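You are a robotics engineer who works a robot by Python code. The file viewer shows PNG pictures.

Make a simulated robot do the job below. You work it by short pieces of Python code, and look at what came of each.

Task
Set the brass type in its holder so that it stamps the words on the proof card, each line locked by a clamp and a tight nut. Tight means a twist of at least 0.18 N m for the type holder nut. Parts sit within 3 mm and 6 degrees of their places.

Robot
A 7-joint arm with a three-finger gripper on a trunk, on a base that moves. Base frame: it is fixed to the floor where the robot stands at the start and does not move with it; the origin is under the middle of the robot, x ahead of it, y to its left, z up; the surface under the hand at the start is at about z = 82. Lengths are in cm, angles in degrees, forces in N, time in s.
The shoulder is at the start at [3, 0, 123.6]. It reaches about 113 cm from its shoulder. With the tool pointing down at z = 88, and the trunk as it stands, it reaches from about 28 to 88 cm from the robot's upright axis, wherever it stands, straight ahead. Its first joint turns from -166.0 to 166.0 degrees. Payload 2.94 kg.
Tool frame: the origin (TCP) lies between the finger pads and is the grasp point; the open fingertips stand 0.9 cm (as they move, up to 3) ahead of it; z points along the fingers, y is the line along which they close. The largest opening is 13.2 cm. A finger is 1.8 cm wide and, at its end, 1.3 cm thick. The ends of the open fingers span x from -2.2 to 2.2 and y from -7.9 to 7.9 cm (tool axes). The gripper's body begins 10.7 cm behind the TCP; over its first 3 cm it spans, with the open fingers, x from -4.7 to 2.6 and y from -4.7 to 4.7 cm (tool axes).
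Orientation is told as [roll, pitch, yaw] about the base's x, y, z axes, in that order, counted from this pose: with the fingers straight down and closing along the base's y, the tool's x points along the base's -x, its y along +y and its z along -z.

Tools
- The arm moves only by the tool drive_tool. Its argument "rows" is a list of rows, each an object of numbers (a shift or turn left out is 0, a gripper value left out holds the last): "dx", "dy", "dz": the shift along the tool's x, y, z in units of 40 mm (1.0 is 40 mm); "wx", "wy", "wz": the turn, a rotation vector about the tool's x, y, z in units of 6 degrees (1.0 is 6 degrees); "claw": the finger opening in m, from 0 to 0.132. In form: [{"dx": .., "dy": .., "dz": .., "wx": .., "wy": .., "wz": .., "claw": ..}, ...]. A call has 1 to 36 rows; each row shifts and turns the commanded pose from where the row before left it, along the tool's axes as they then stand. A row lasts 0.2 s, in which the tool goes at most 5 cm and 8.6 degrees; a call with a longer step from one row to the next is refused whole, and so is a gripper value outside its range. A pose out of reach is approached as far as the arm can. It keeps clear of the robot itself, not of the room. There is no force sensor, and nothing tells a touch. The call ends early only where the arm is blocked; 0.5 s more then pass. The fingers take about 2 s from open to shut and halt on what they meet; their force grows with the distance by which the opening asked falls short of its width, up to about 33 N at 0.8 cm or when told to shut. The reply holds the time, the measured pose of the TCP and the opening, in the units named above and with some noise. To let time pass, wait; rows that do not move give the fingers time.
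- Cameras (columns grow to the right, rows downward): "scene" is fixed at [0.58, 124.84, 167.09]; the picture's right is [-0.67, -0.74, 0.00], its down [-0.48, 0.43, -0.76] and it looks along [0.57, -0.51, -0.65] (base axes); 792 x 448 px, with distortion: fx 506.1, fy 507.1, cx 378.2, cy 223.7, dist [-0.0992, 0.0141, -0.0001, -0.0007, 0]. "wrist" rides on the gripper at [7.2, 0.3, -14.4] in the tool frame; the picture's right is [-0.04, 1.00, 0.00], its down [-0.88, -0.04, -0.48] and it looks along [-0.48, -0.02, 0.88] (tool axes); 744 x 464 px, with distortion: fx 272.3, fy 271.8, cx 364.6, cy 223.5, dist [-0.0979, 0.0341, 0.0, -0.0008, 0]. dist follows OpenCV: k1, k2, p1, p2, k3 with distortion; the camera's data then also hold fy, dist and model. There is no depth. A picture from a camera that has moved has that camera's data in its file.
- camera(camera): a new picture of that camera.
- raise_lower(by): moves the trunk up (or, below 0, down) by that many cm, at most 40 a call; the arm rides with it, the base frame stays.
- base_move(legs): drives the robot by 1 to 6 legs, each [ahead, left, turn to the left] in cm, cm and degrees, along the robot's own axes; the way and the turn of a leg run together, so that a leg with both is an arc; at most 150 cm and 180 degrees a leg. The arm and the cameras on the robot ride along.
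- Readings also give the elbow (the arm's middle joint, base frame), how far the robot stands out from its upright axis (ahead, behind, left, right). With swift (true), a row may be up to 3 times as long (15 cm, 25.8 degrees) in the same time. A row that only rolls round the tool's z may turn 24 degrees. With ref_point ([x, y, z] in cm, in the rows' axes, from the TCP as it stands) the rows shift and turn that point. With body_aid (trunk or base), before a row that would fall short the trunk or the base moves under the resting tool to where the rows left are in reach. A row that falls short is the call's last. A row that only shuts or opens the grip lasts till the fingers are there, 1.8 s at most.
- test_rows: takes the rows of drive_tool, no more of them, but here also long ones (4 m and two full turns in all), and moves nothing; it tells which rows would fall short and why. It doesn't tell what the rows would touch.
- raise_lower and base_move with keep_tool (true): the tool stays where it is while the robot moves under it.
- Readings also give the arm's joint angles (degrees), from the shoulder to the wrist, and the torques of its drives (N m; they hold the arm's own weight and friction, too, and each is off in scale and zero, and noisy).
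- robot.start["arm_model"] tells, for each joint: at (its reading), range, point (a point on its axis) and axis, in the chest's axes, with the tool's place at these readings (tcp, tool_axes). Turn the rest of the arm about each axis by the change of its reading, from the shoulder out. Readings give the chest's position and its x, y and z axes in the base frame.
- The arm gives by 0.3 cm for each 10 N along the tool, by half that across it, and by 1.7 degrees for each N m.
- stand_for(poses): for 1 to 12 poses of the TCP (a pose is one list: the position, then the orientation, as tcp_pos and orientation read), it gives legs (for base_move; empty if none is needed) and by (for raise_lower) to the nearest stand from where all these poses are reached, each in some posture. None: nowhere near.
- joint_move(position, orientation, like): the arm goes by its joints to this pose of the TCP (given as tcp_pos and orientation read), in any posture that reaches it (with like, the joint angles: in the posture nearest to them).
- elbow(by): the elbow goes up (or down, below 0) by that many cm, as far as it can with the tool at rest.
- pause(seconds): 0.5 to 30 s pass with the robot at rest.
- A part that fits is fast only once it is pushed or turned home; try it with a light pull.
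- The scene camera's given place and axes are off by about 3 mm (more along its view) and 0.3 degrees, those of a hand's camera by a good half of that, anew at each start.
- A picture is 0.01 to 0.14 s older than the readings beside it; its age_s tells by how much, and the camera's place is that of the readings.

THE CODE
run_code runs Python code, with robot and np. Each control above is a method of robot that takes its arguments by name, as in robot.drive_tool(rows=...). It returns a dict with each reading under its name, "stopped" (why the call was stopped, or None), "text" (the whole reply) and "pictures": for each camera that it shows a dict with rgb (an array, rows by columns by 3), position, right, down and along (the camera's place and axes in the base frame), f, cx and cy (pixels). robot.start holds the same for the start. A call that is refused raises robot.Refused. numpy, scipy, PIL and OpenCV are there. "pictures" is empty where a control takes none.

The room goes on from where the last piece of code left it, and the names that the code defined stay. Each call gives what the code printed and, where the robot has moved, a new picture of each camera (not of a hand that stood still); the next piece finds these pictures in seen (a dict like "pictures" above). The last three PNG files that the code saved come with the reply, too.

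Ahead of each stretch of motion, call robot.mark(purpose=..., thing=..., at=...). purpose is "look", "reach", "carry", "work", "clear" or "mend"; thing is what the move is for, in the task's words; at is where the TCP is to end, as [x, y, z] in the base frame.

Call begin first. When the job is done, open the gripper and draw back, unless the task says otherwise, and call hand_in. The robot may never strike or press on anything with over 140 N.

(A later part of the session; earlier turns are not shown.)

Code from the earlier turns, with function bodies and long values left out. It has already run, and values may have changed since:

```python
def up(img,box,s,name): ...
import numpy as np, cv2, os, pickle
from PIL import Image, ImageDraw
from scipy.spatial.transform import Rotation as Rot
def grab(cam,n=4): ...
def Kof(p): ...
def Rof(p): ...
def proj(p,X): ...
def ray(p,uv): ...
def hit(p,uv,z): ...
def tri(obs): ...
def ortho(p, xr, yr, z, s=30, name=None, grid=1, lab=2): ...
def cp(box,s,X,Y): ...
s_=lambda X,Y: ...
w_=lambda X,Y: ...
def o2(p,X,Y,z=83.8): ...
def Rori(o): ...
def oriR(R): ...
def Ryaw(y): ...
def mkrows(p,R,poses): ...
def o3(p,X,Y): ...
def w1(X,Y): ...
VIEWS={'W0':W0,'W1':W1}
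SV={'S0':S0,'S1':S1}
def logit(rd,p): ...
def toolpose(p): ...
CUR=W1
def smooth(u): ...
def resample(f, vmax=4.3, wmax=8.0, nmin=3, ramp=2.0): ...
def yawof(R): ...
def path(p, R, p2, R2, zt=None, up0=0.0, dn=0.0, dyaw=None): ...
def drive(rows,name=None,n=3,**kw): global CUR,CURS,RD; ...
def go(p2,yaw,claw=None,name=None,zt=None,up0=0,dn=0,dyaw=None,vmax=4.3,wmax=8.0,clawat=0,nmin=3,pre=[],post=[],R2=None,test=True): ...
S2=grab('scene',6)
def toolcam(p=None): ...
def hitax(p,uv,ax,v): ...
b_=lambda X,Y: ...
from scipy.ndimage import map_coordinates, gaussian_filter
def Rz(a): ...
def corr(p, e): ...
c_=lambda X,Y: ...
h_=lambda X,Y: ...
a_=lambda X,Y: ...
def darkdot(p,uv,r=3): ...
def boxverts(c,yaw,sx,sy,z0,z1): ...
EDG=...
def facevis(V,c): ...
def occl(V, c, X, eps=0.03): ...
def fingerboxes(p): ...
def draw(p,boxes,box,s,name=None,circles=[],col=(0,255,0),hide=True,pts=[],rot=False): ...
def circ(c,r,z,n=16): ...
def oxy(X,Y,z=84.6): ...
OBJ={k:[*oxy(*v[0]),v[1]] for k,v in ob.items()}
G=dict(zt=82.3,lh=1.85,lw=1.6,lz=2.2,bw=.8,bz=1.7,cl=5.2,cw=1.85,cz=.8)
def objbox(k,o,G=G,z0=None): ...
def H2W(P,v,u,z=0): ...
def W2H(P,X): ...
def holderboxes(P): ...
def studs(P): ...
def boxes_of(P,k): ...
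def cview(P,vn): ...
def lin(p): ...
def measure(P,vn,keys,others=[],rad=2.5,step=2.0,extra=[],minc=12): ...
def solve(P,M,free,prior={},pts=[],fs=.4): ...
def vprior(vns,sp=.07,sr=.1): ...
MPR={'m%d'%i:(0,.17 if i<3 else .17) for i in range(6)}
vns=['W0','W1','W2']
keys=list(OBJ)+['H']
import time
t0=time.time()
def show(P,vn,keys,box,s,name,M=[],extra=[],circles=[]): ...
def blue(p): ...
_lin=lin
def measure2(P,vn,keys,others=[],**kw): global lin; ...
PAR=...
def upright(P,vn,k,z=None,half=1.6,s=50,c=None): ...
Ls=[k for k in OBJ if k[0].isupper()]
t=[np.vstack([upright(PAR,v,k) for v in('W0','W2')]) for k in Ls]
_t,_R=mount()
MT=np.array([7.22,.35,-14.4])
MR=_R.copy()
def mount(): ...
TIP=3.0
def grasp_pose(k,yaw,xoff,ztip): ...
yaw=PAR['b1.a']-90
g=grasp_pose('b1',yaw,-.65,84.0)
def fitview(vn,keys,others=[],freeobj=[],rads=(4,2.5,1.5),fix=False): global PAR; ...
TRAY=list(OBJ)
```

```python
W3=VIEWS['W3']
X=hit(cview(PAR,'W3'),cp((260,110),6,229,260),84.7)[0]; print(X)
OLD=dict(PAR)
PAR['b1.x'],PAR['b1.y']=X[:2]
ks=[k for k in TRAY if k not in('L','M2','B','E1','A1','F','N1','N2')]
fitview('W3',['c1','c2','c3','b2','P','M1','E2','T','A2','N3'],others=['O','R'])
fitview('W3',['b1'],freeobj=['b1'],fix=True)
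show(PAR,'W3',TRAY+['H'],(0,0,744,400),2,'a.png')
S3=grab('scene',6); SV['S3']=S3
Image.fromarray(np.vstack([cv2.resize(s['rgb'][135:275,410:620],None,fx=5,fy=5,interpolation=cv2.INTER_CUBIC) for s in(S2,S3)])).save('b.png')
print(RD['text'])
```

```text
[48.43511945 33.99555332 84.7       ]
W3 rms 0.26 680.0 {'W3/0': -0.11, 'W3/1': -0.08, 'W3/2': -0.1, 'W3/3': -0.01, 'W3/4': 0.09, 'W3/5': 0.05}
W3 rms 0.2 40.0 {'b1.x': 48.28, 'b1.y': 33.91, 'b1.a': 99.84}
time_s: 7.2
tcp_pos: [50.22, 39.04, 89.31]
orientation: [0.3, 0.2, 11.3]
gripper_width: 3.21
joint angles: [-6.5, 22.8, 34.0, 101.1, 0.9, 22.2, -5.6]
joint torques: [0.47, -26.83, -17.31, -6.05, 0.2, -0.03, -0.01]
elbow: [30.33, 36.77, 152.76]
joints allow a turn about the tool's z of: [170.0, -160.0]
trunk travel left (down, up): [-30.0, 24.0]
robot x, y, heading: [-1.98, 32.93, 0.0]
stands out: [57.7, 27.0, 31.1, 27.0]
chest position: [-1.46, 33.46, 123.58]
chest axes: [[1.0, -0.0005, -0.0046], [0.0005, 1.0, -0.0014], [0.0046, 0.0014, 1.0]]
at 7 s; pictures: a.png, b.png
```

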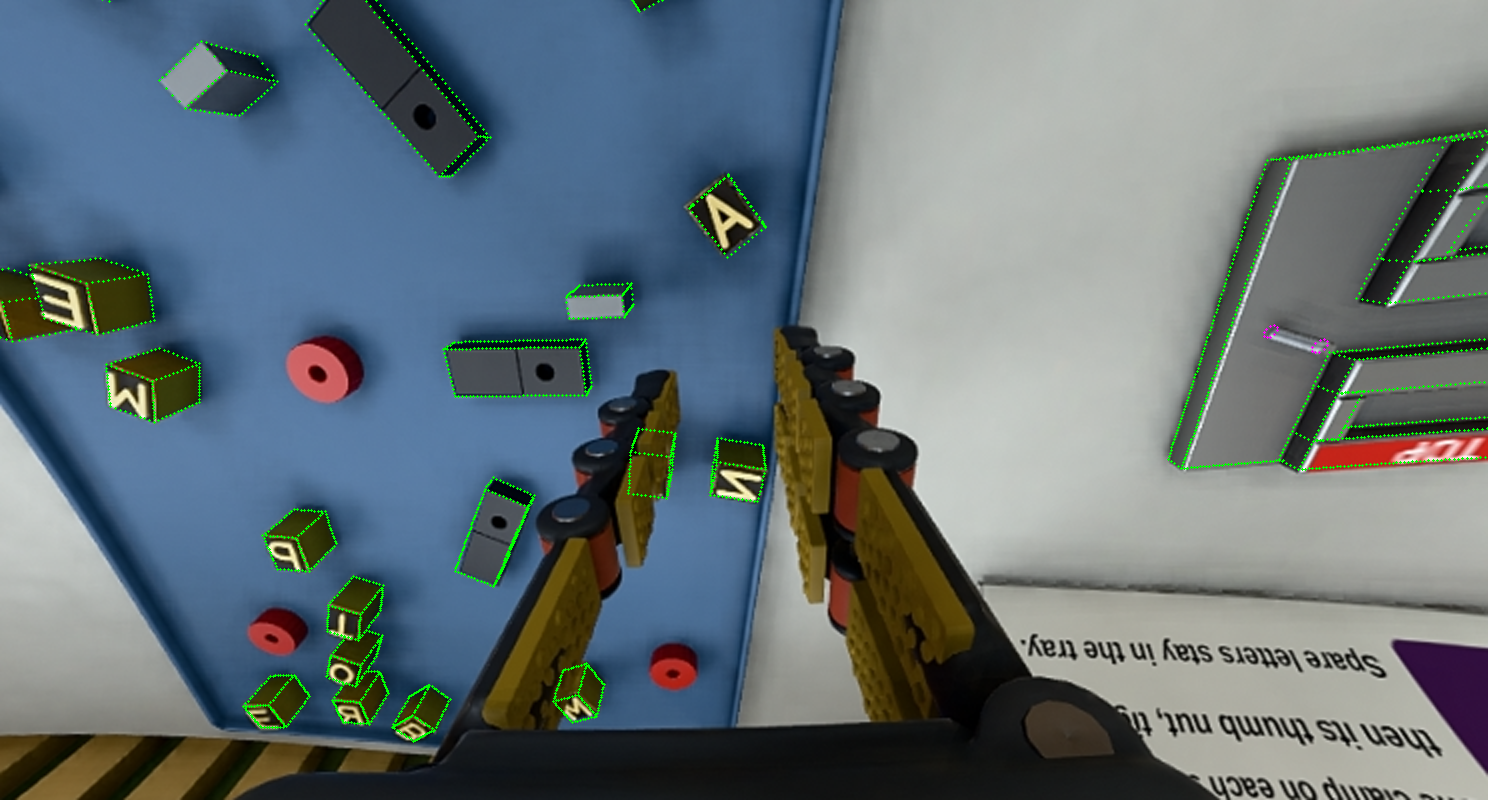

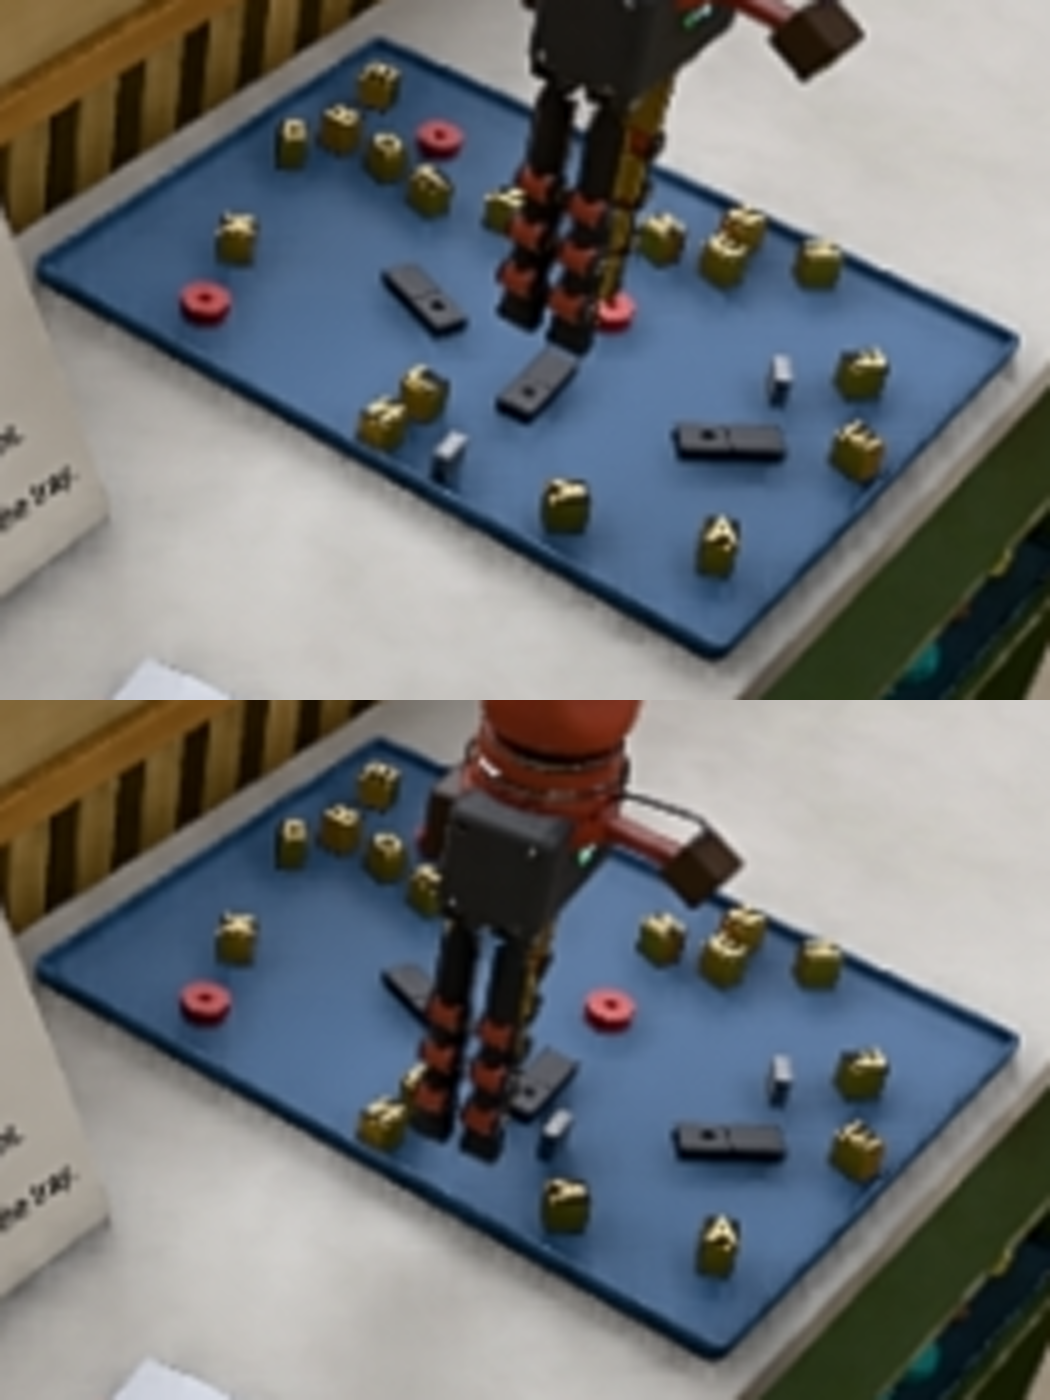

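```python
INV={v:[k for k in TRAY if k!='b1']+['H'] for v in('W0','W1','W2')}; INV['W3']=TRAY+['H']
def bundle(vns,dims=True,rads=(2,1.5),sp=.05,sr=.07,objs=None):
    global PAR
    for rad in rads:
        M=sum([measure2(PAR,v,INV[v],rad=rad) for v in vns],[])
        ob=objs if objs is not None else sorted({m['k'] for m in M})
        pr={**vprior(vns,sp,sr),**MPR,**{k+c:(PAR[k+c],s) for k in ob for c,s in(('.x',.5),('.y',.5),('.a',15))}}
        free=list(pr)+(['zt','lh','lw','lz','bw','bz','cl','cw','cz','zp','pl','pw','pt','wl','ww','chw','wh','st'] if dims else [])
        PAR=solve(PAR,M,free,pr)
    print('rms',PAR['rms'],PAR['n']); print({k:round(PAR[k],2) for k in free if '/' not in k and ('.' not in k or k[0]=='H')})
    for v in vns: print(v,[round(PAR['%s/%d'%(v,i)],2) for i in range(6)])
bundle(['W0','W1','W2','W3'])
def tcam(P=None):
    P=P or PAR; return corr(toolcam(),[P['m%d'%i] for i in range(6)])
tc=tcam()
for nm,uv,x in [('near tip in',(738,115),2.2),('near tip far',(740,322),.4),('single tip',(343,288),.9),('single far',(360,490),-.9),('far tip',(740,413),-.4),('far tip far',(742,585),-2.2)]:
    print(nm,hitax(tc,a_(*uv),0,x).round(2))
print([round(PAR['b1'+c],2) for c in('.x','.y','.a')])
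up(W3['rgb'],(310,155,420,265),11,'a.png')
```

```text
rms 0.2688627649948013 4677.0
{'m0': 0.05, 'm1': 0.06, 'm2': -0.01, 'm3': -0.11, 'm4': -0.3, 'm5': 0.06, 'H.x': 43.54, 'H.y': 68.34, 'H.a': 13.49, 'zt': 82.85, 'lh': 1.98, 'lw': 1.57, 'lz': 2.12, 'bw': 0.78, 'bz': 1.93, 'cl': 5.34, 'cw': 1.97, 'cz': 0.98, 'zp': 83.42, 'pl': 19.53, 'pw': 12.69, 'pt': 0.97, 'wl': 10.26, 'ww': 1.49, 'chw': 2.19, 'wh': 0.94, 'st': 1.04}
W0 [0.03, 0.02, 0.01, 0.01, -0.05, -0.0]
W1 [-0.02, -0.03, 0.03, -0.04, 0.01, -0.04]
W2 [0.06, 0.02, 0.02, 0.03, -0.06, -0.06]
W3 [-0.07, -0.02, -0.06, -0.06, 0.07, 0.08]
near tip in [[2.2  1.51 2.58]]
near tip far [[0.4  1.51 2.65]]
single tip [[ 0.9  -1.77  2.52]]
single far [[-0.9  -1.78  2.4 ]]
far tip [[-0.4   1.5   2.57]]
far tip far [[-2.2   1.52  2.81]]
[48.36, 34.0, 99.88]
at 7 s; pictures: a.png
```

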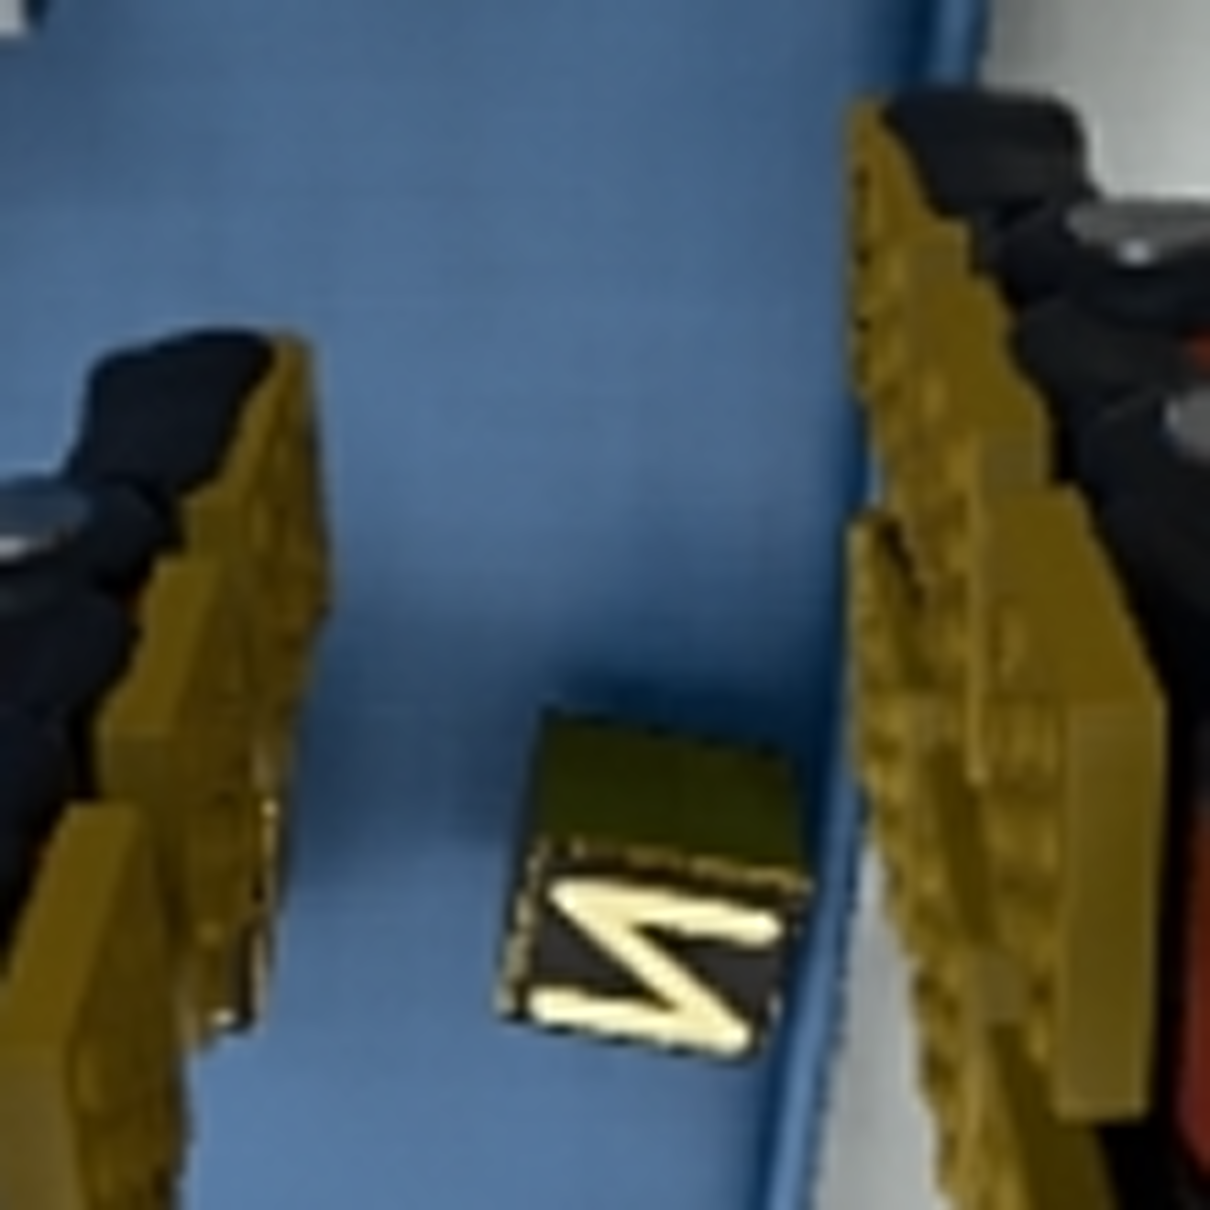

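```python
VIEWS['T']=toolcam(W3); PAR['tipz']=2.95; PAR['padw']=.88
f_=lambda X,Y: cp((310,155),11,X,Y)
def fp(xc,s,y): return lambda P: np.array([xc+s*P['padw'],y,P['tipz']])
FPTS=[('T',fp(1.3,1,1.63),np.array(f_(847,100)),2.),('T',fp(1.3,-1,1.63),np.array(f_(850,385)),1.),('T',fp(-1.3,1,1.63),np.array(f_(850,520)),2.),('T',fp(-1.3,-1,1.63),np.array(f_(855,745)),.5),('T',fp(0,1,-1.63),np.array(f_(312,338)),2.),('T',fp(0,-1,-1.63),np.array(f_(331,600)),1.)]
def bundle(vns,dims=True,rads=(2,1.5),sp=.05,sr=.07,objs=None):
    global PAR
    for rad in rads:
        M=sum([measure2(PAR,v,INV[v],rad=rad) for v in vns],[])
        ob=objs if objs is not None else sorted({m['k'] for m in M})
        pr={**vprior(vns,sp,sr),**MPR,'tipz':(2.95,.1),'padw':(.88,.05),**{k+c:(PAR[k+c],s) for k in ob for c,s in(('.x',.5),('.y',.5),('.a',15))}}
        free=list(pr)+(['zt','lh','lw','lz','bw','bz','cl','cw','cz','zp','pl','pw','pt','wl','ww','chw','wh','st'] if dims else [])
        PAR=solve(PAR,M,free,pr,pts=FPTS*3)
    print('rms',PAR['rms'],PAR['n']); print({k:round(PAR[k],2) for k in free if '/' not in k and ('.' not in k or k[0]=='H')})
    for v in vns: print(v,[round(PAR['%s/%d'%(v,i)],2) for i in range(6)])
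bundle(['W0','W1','W2','W3'])
print([(proj(cview(PAR,'T'),f(PAR))-uv).round(2) for v,f,uv,w in FPTS])
def vtool(vn):
    q=cview(PAR,vn); tc=tcam(); Rt=Rof(q).T@Rof(tc)
    return q['position']-Rt@tc['position'],Rt
def go(p2,yaw,claw=None,name=None,zt=None,up0=0,dn=0,dyaw=None,vmax=4.3,wmax=8.0,clawat=0,nmin=3,pre=[],post=[],R2=None,test=True,frm=None):
    p,R=frm if frm is not None else vtool(curname())
    if R2 is None: R2=Ryaw(yaw)
    Q=resample(path(p,R,p2,R2,zt,up0,dn,dyaw),vmax,wmax,nmin)
    Q=[(a,b,claw if (claw is not None and i>=clawat) else None) for i,(a,b) in enumerate(Q)]
    rows=pre+mkrows(p,R,Q)+post
    if test:
        t=robot.test_rows(rows=rows)['text']
        if 'every row is in reach' not in t: print(t); raise Exception('reach')
    return drive(rows,name)
def curname(): return [k for k,v in VIEWS.items() if v is CUR][0]
def pose(k): return [round(PAR[k+c],2) for c in('.x','.y','.a')]
print(pose('b1'),vtool('W3')[0])
TIP=2.95
yaw=PAR['b1.a']-90
g=grasp_pose('b1',yaw,-.65,84.05); print(g)
robot.mark(purpose="reach",thing="grey blank",at=g.round(1).tolist())
go(g+[0,0,1.4],yaw,name='W4',vmax=2.5)
fitview('W4',['c1','c2','c3','b2','P','M1','E2','T','A2','N3','b1'],others=['O','R'])
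show(PAR,'W4',TRAY,(260,110,480,290),6,'a.png');
```

```text
rms 0.2632690523089752 4724.0
{'m0': 0.15, 'm1': -0.04, 'm2': 0.11, 'm3': -0.09, 'm4': -0.22, 'm5': 0.09, 'tipz': 2.9, 'padw': 0.88, 'H.x': 43.48, 'H.y': 68.45, 'H.a': 13.49, 'zt': 82.65, 'lh': 1.98, 'lw': 1.57, 'lz': 2.12, 'bw': 0.78, 'bz': 1.93, 'cl': 5.34, 'cw': 1.97, 'cz': 0.98, 'zp': 83.35, 'pl': 19.55, 'pw': 12.68, 'pt': 0.86, 'wl': 10.28, 'ww': 1.49, 'chw': 2.18, 'wh': 0.93, 'st': 1.06}
W0 [0.03, 0.01, 0.0, 0.0, -0.05, -0.01]
W1 [-0.02, -0.03, 0.04, -0.06, 0.01, -0.05]
W2 [0.06, 0.02, 0.03, 0.05, -0.05, -0.06]
W3 [-0.06, -0.01, -0.06, -0.03, 0.06, 0.09]
[array([-0.06,  0.5 ]), array([-0.06, -0.01]), array([ 0.06, -0.84]), array([-0.2 ,  1.09]), array([ 0.  , -0.06]), array([ 0.58, -0.21])]
[48.32, 34.15, 99.89] [50.19882336 39.06605981 89.20675766]
[47.67914149 34.03952163 87.        ]
W4 t 8.6 stop None tcp [47.83 34.01 88.33] [-0.2  -0.41  9.93] w 3.21 q [-0.9, 20.6, 36.1, 104.6, -0.3, 18.1, -8.7] tq [-0.3, -25.3, -16.3, -5.31, 0.15, -0.04, -0.01]
W4 rms 0.2 467.0 {'W4/0': -0.1, 'W4/1': 0.04, 'W4/2': 0.11, 'W4/3': -0.03, 'W4/4': 0.02, 'W4/5': -0.03}
at 9 s; pictures: scene, wrist, a.png
```

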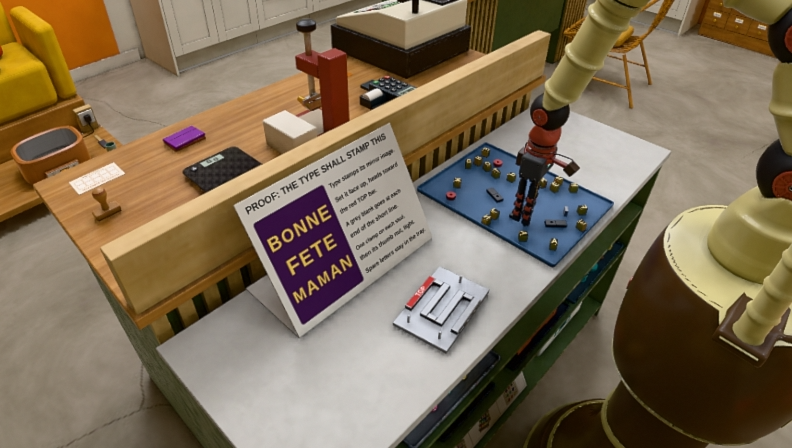

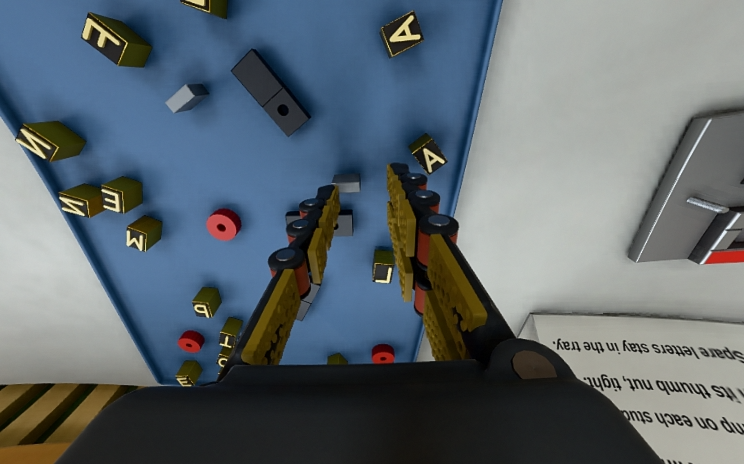

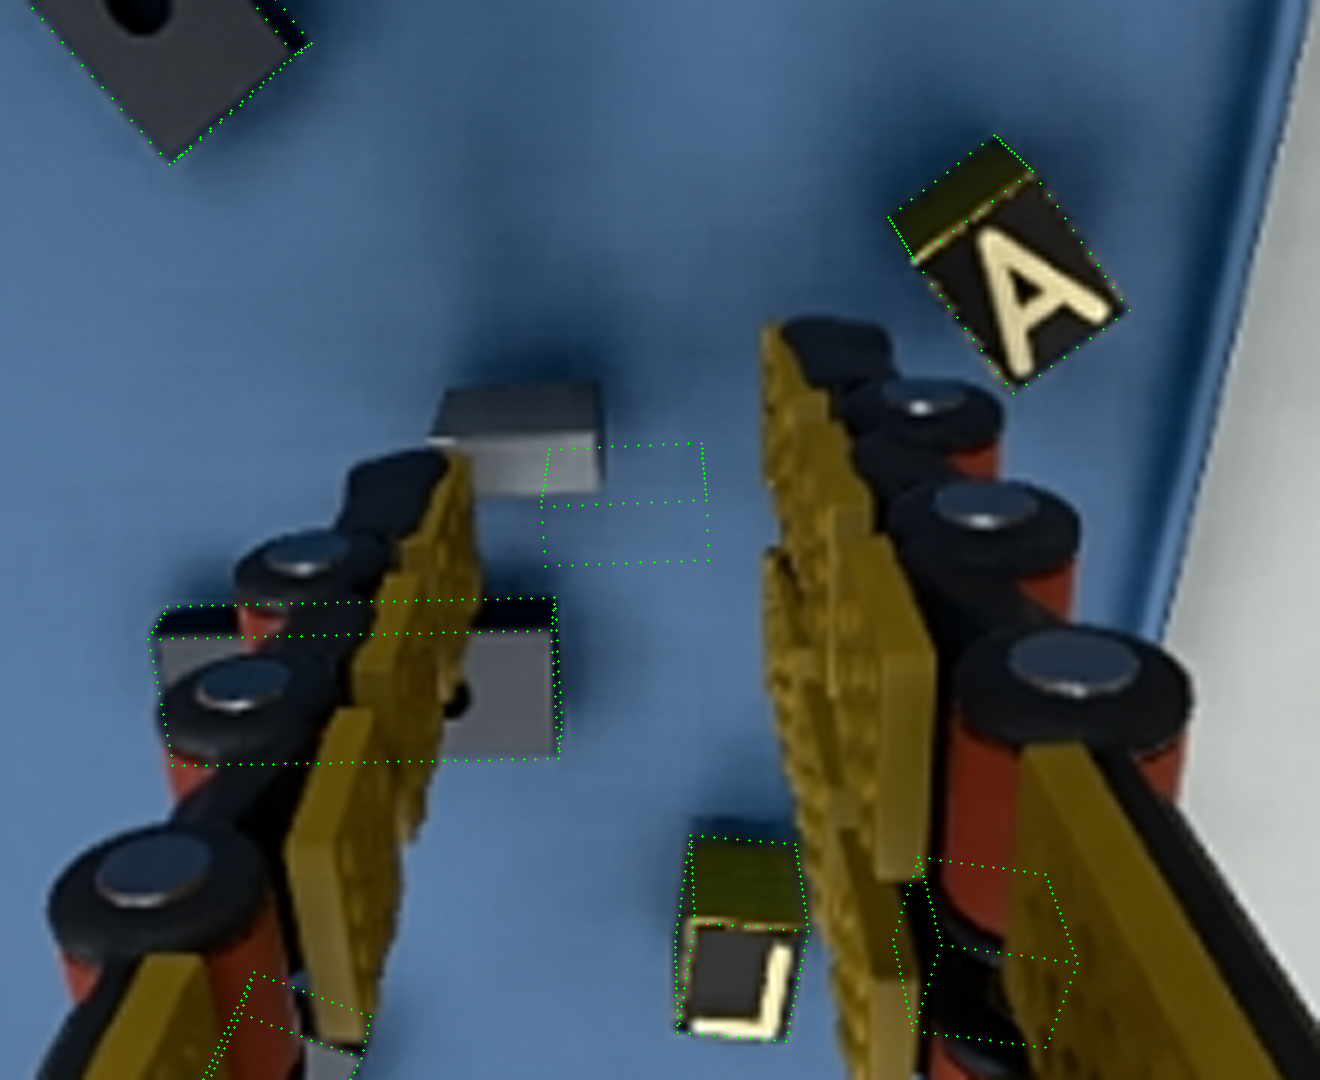

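```python
def newview(name,n=3):
    global CUR
    w=CUR['w']; CUR=grab('wrist',n); CUR['w']=w; VIEWS[name]=CUR
X=hit(cview(PAR,'W4'),cp((260,110),6,514,466),84.6)[0]; PAR['b1.x'],PAR['b1.y']=X[:2]
fitview('W4',['b1'],freeobj=['b1'],fix=True)
r=robot.pause(seconds=1.0); print(r['time_s'],r['tcp_pos'],r['orientation'])
newview('W5'); logit(r,CUR); print(toolpose(CUR)[0].round(2),oriR(toolpose(CUR)[1]).round(2))
fitview('W5',['c1','c2','b2','P','M1','E2','A2','A1','F','N1','L'],others=['O','R'])
fitview('W5',['b1'],freeobj=['b1'],fix=True)
print(vtool('W4')[0],vtool('W5')[0],oriR(vtool('W4')[1]),oriR(vtool('W5')[1]))
show(PAR,'W5',TRAY,(260,110,480,290),6,'a.png');
```

```text
W4 rms 0.33 33.0 {'b1.x': 47.64, 'b1.y': 32.72, 'b1.a': 100.16}
9.6 [47.79, 34.1, 88.55] [-0.3, -0.3, 9.9]
[47.83 34.01 88.32] [-0.25 -0.34  9.94]
W5 rms 0.2 678.0 {'W5/0': -0.11, 'W5/1': 0.04, 'W5/2': 0.12, 'W5/3': 0.01, 'W5/4': 0.01, 'W5/5': -0.04}
W5 rms 0.33 32.0 {'b1.x': 47.64, 'b1.y': 32.74, 'b1.a': 97.86}
[47.72797128 34.03877566 88.43915722] [47.71817613 34.04564204 88.43904526] [-0.21966067 -0.38358597  9.89799607] [-0.24445776 -0.32517956  9.89711257]
at 10 s; pictures: scene, wrist, a.png
```

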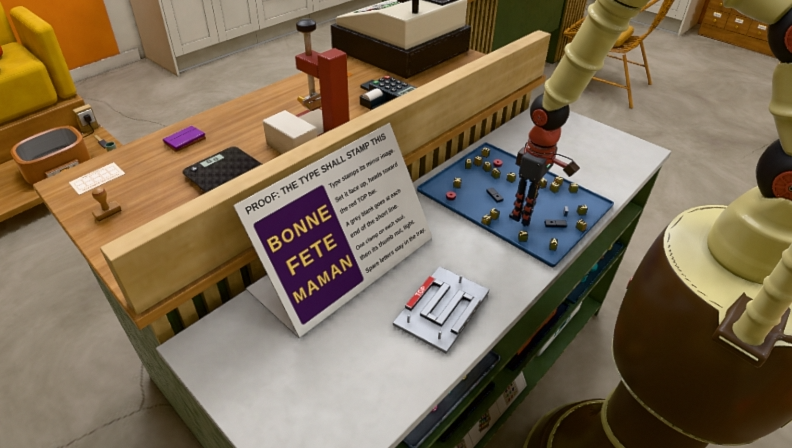

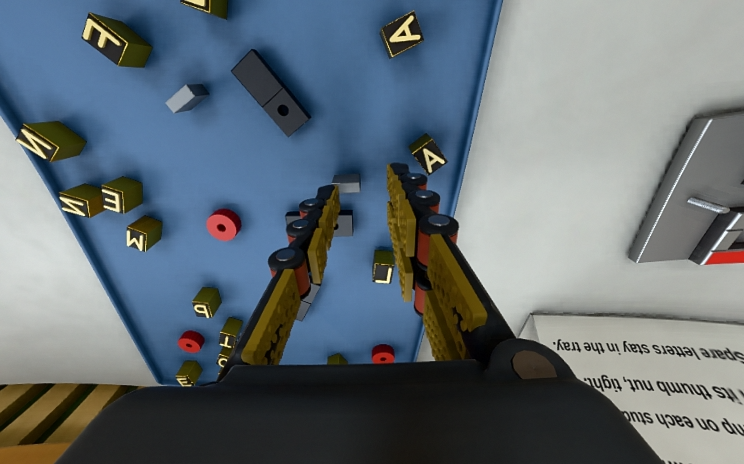

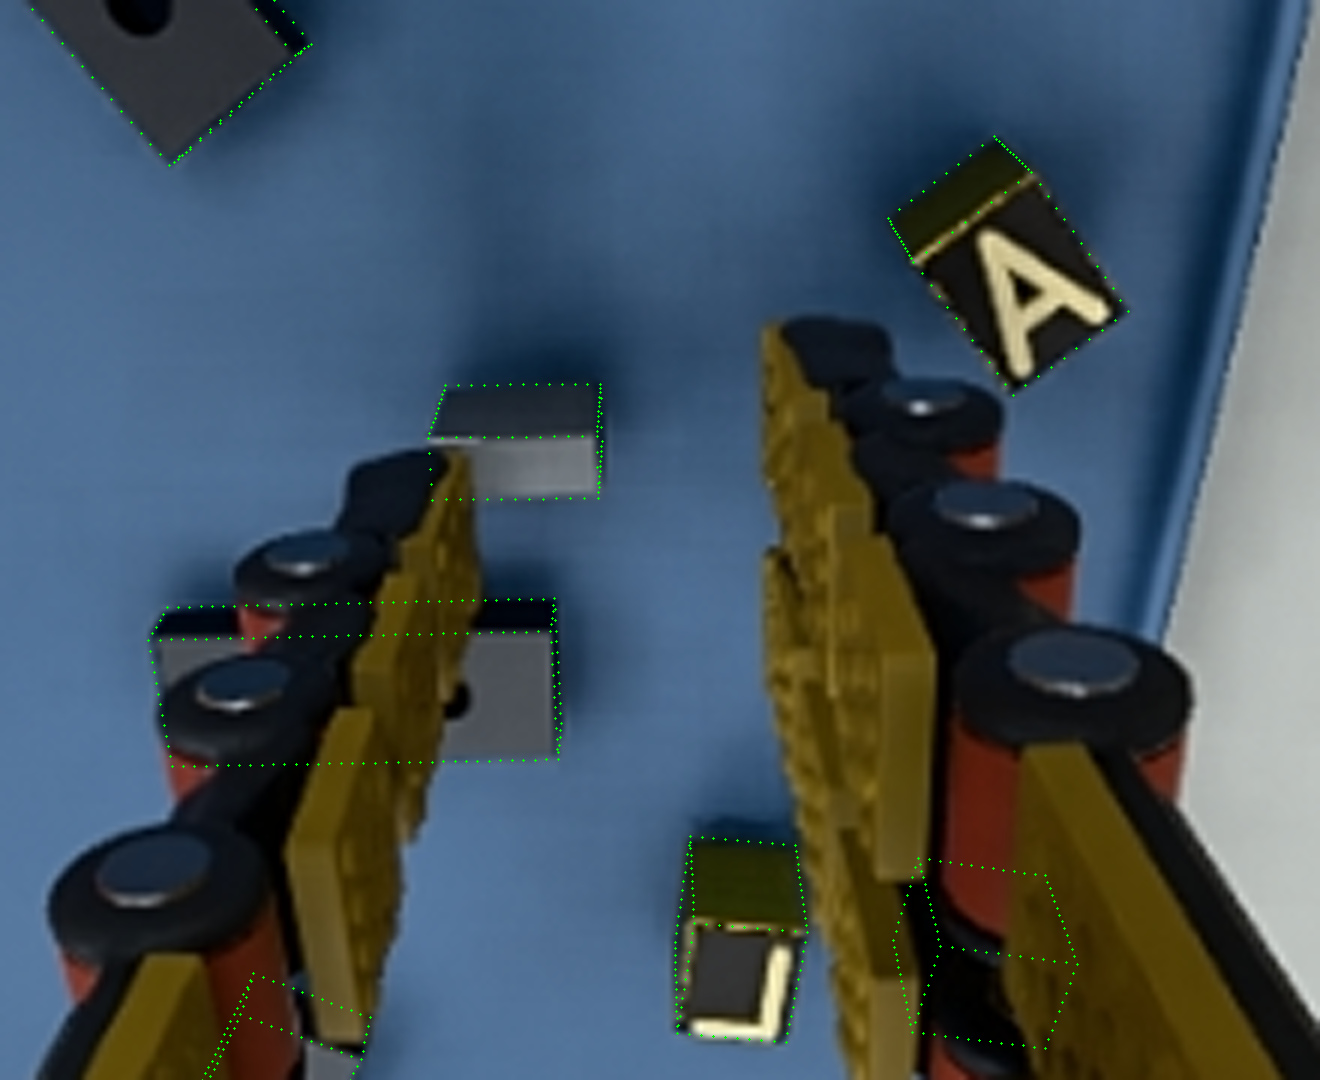

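```python
PAR['b1.a']=99.5
yaw=PAR['b1.a']-90
g=grasp_pose('b1',yaw,-.65,PAR['zt']+1.25); print(g)
robot.mark(purpose="reach",thing="grey blank",at=g.round(1).tolist())
go(g,yaw,name='W6',vmax=1.0,dn=1.0,zt=g[2]+1.4)
REF=['c1','c2','b2','P','M1','E2','A2','A1','F','N1','L','E1']
fitview('W6',REF,others=['O','R','b1'])
fitview('W6',['b1'],freeobj=['b1'],fix=True)
def intool(vn,k,zc=None):
    p,R=vtool(vn); V=boxes_of(PAR,k)[0]
    c=R.T@(V[4:].mean(0)-p); ax=R.T@(V[1]-V[0])
    return c.round(2),round(np.degrees(np.arctan2(-ax[0],ax[1])),1)
print(vtool('W6')[0],intool('W6','b1'))
show(PAR,'W6',TRAY,(300,140,430,260),10,'a.png');
```

```text
[47.00075506 32.63761397 86.84959661]
W6 t 11.0 stop None tcp [46.93 32.54 86.82] [0.14 0.17 9.5 ] w 3.21 q [1.1, 21.9, 37.1, 104.3, 0.5, 16.6, -11.0] tq [0.23, -24.88, -16.22, -5.14, 0.1, -0.02, 0.04]
W6 rms 0.21 735.0 {'W6/0': 0.01, 'W6/1': 0.0, 'W6/2': 0.02, 'W6/3': 0.03, 'W6/4': -0.06, 'W6/5': -0.08}
W6 rms 0.26 36.0 {'b1.x': 47.63, 'b1.y': 32.78, 'b1.a': 100.35}
[46.95361857 32.54185424 86.84552854] (array([-0.71,  0.12,  2.26]), np.float64(-0.9))
at 11 s; pictures: scene, wrist, a.png
```

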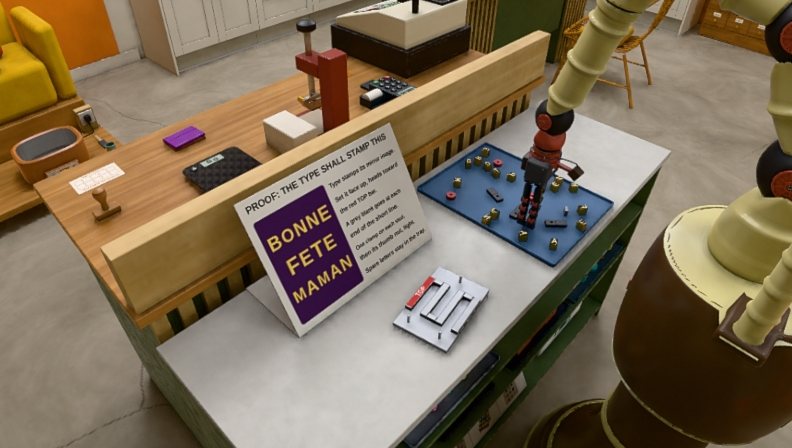

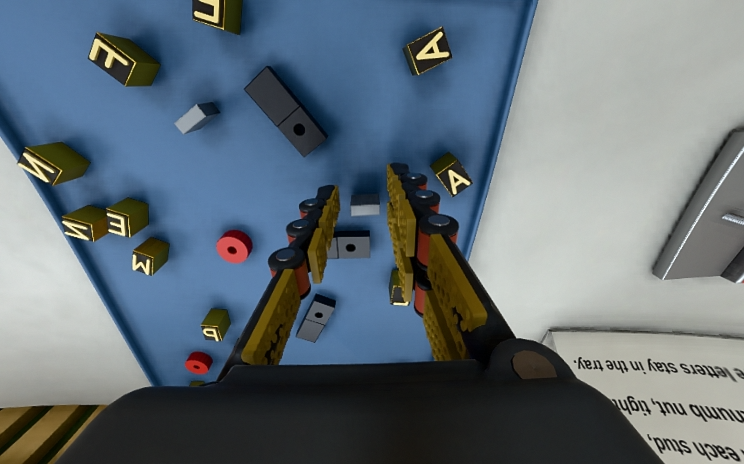

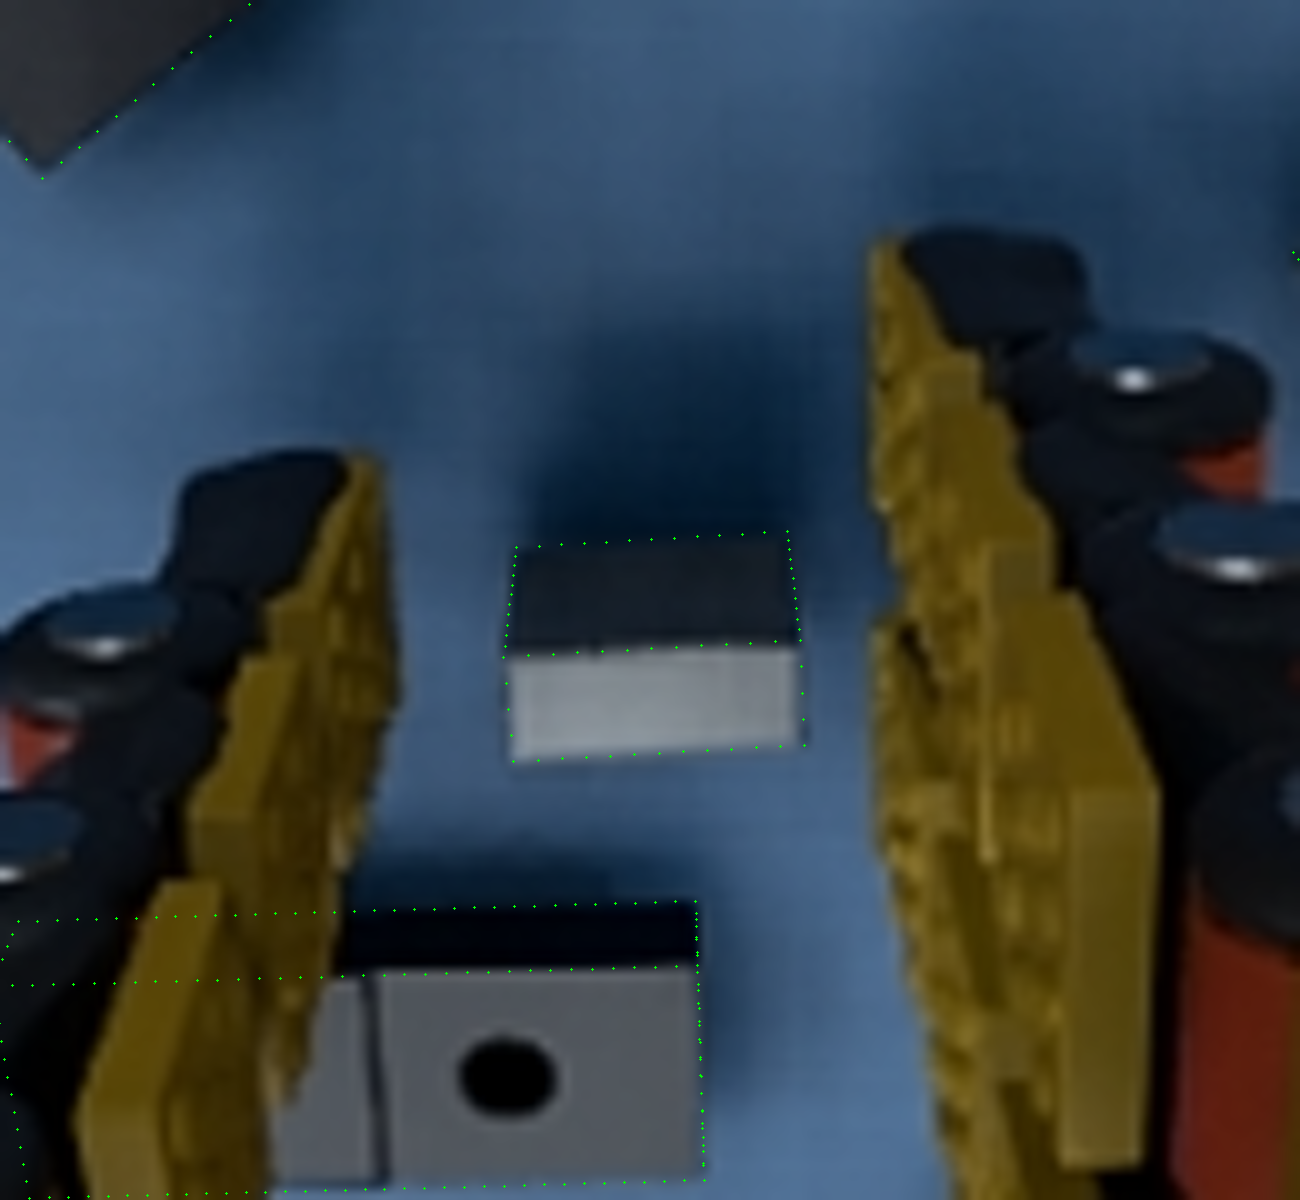

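```python
drive([dict(dy=.1/4,dx=-.04/4,claw=.018),dict(claw=.018)],'W7')
fitview('W7',REF,others=['O','R','b1'])
fitview('W7',['b1'],freeobj=['b1'],fix=True)
print(vtool('W7')[0],intool('W7','b1'))
show(PAR,'W7',TRAY,(300,140,430,260),10,'a.png');
```

```text
W7 t 11.9 stop None tcp [47.02 32.74 86.9 ] [0.13 0.24 9.41] w 2.0 q [0.7, 21.9, 37.0, 104.2, 0.3, 16.8, -10.5] tq [0.4, -25.08, -16.12, -4.88, 0.27, 0.11, -0.04]
W7 rms 0.22 704.0 {'W7/0': 0.02, 'W7/1': 0.02, 'W7/2': 0.01, 'W7/3': 0.01, 'W7/4': -0.07, 'W7/5': -0.01}
W7 rms 0.36 26.0 {'b1.x': 47.66, 'b1.y': 32.87, 'b1.a': 99.59}
[47.06501606 32.75571374 86.91536782] (array([-0.61,  0.02,  2.33]), np.float64(-0.2))
at 12 s; pictures: scene, wrist, a.png
```

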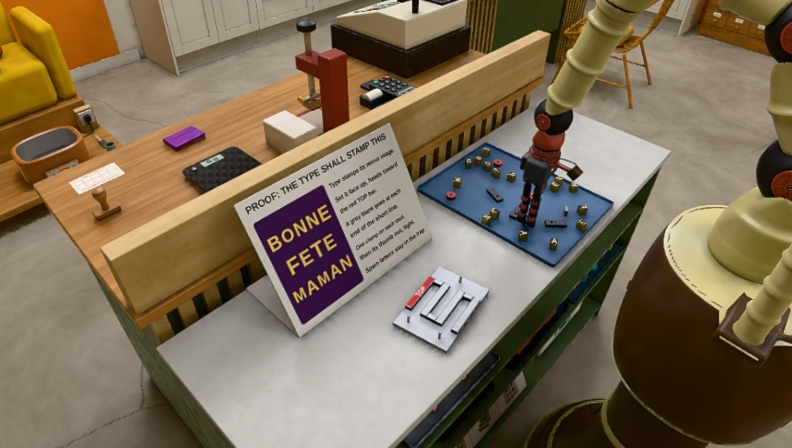

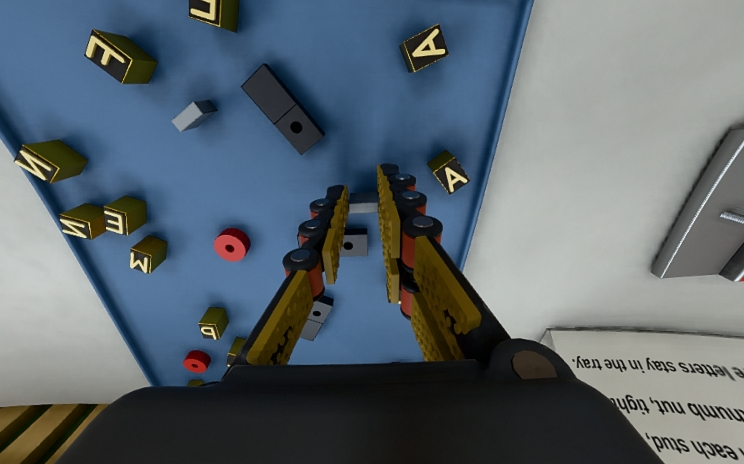

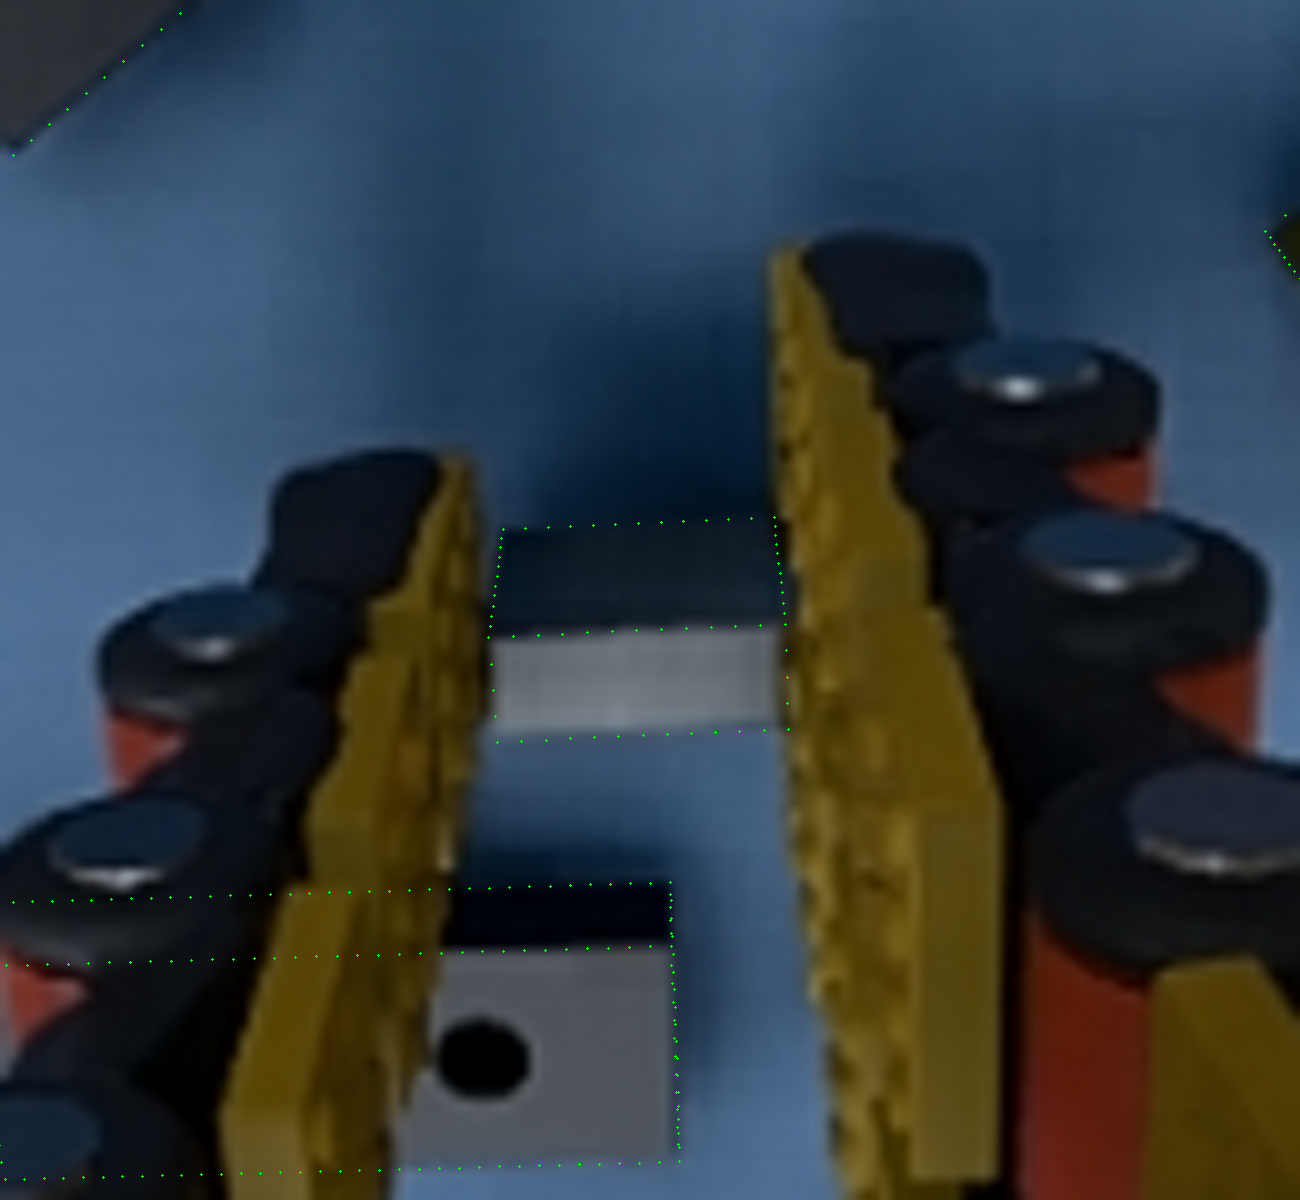

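```python
CMD=list(vtool('W7')); CMD[1]=Rori([.1,.1,9.45]); TRACK=[]
def apply(p,R,rows):
    for r in rows:
        p=p+R@np.array([r.get('dx',0),r.get('dy',0),r.get('dz',0)])*4
        R=R@Rot.from_rotvec(np.radians(np.array([r.get('wx',0),r.get('wy',0),r.get('wz',0)])*6)).as_matrix()
    return [p,R]
_drive=drive
def drive(rows,name=None,**kw):
    global CMD
    r=_drive(rows,name,**kw); CMD=apply(*CMD,rows); TRACK.append((name,CMD[0].copy(),CMD[1].copy(),rows))
    p,R=toolpose(CUR); print('   cmd',CMD[0].round(2),oriR(CMD[1]).round(2),'err',(p-CMD[0]).round(2),(oriR(R)-oriR(CMD[1])).round(2),'rows',len(rows))
    return r
def seg(frm,p2,yaw,claw=None,zt=None,up0=0,dn=0,dyaw=None,vmax=4.3,wmax=8.0,clawat=0,nmin=3,R2=None,ramp=2.0):
    p,R=frm
    if R2 is None: R2=Ryaw(yaw)
    Q=resample(path(p,R,p2,R2,zt,up0,dn,dyaw),vmax,wmax,nmin,ramp)
    return mkrows(p,R,[(a,b,claw if (claw is not None and i>=clawat) else None) for i,(a,b) in enumerate(Q)])
def go(p2,yaw,name=None,pre=[],post=[],**kw):
    rows=pre+seg(apply(*CMD,pre),p2,yaw,**kw)+post
    t=robot.test_rows(rows=rows)['text']
    if 'every row is in reach' not in t: print(t); raise Exception('reach')
    return drive(rows,name)
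def inhand(vn,k):
    p,R=vtool(vn); V=boxes_of(PAR,k)[0]; return (V-p)@R
HB=inhand('W7','b1'); print(HB[:4].mean(0))
def place_tcp(v,u,zb,yaw,HB): return H2W(PAR,v,u,zb)-Ryaw(yaw)@HB[:4].mean(0)
yaw=PAR['H.a']-90
tg=place_tcp(0,3.55,PAR['zp'],yaw,HB); print(tg)
robot.mark(purpose="carry",thing="grey blank",at=tg.round(1).tolist())
go(tg+[0,0,1.8],yaw,name='W8',up0=2.5,dn=1.5,zt=93.5)
show(PAR,'W8',['H'],(200,60,540,340),4,'a.png');
```

```text
[-0.61460932  0.01089541  4.26394801]
[42.49834853 72.50189165 87.61628265]
W8 t 15.3 stop None tcp [42.33 72.57 89.38] [ 1.000e-01  6.000e-02 -7.655e+01] w 2.0 q [-43.5, 29.4, 30.7, 90.5, 0.2, 28.9, 120.0] tq [-0.09, -29.75, -18.98, -7.74, 0.25, -0.08, -0.05]
   cmd [42.5  72.5  89.42] [  0.     0.   -76.51] err [-0.17  0.07 -0.03] [ 0.1   0.06 -0.04] rows 14
at 15 s; pictures: scene, wrist, a.png
```

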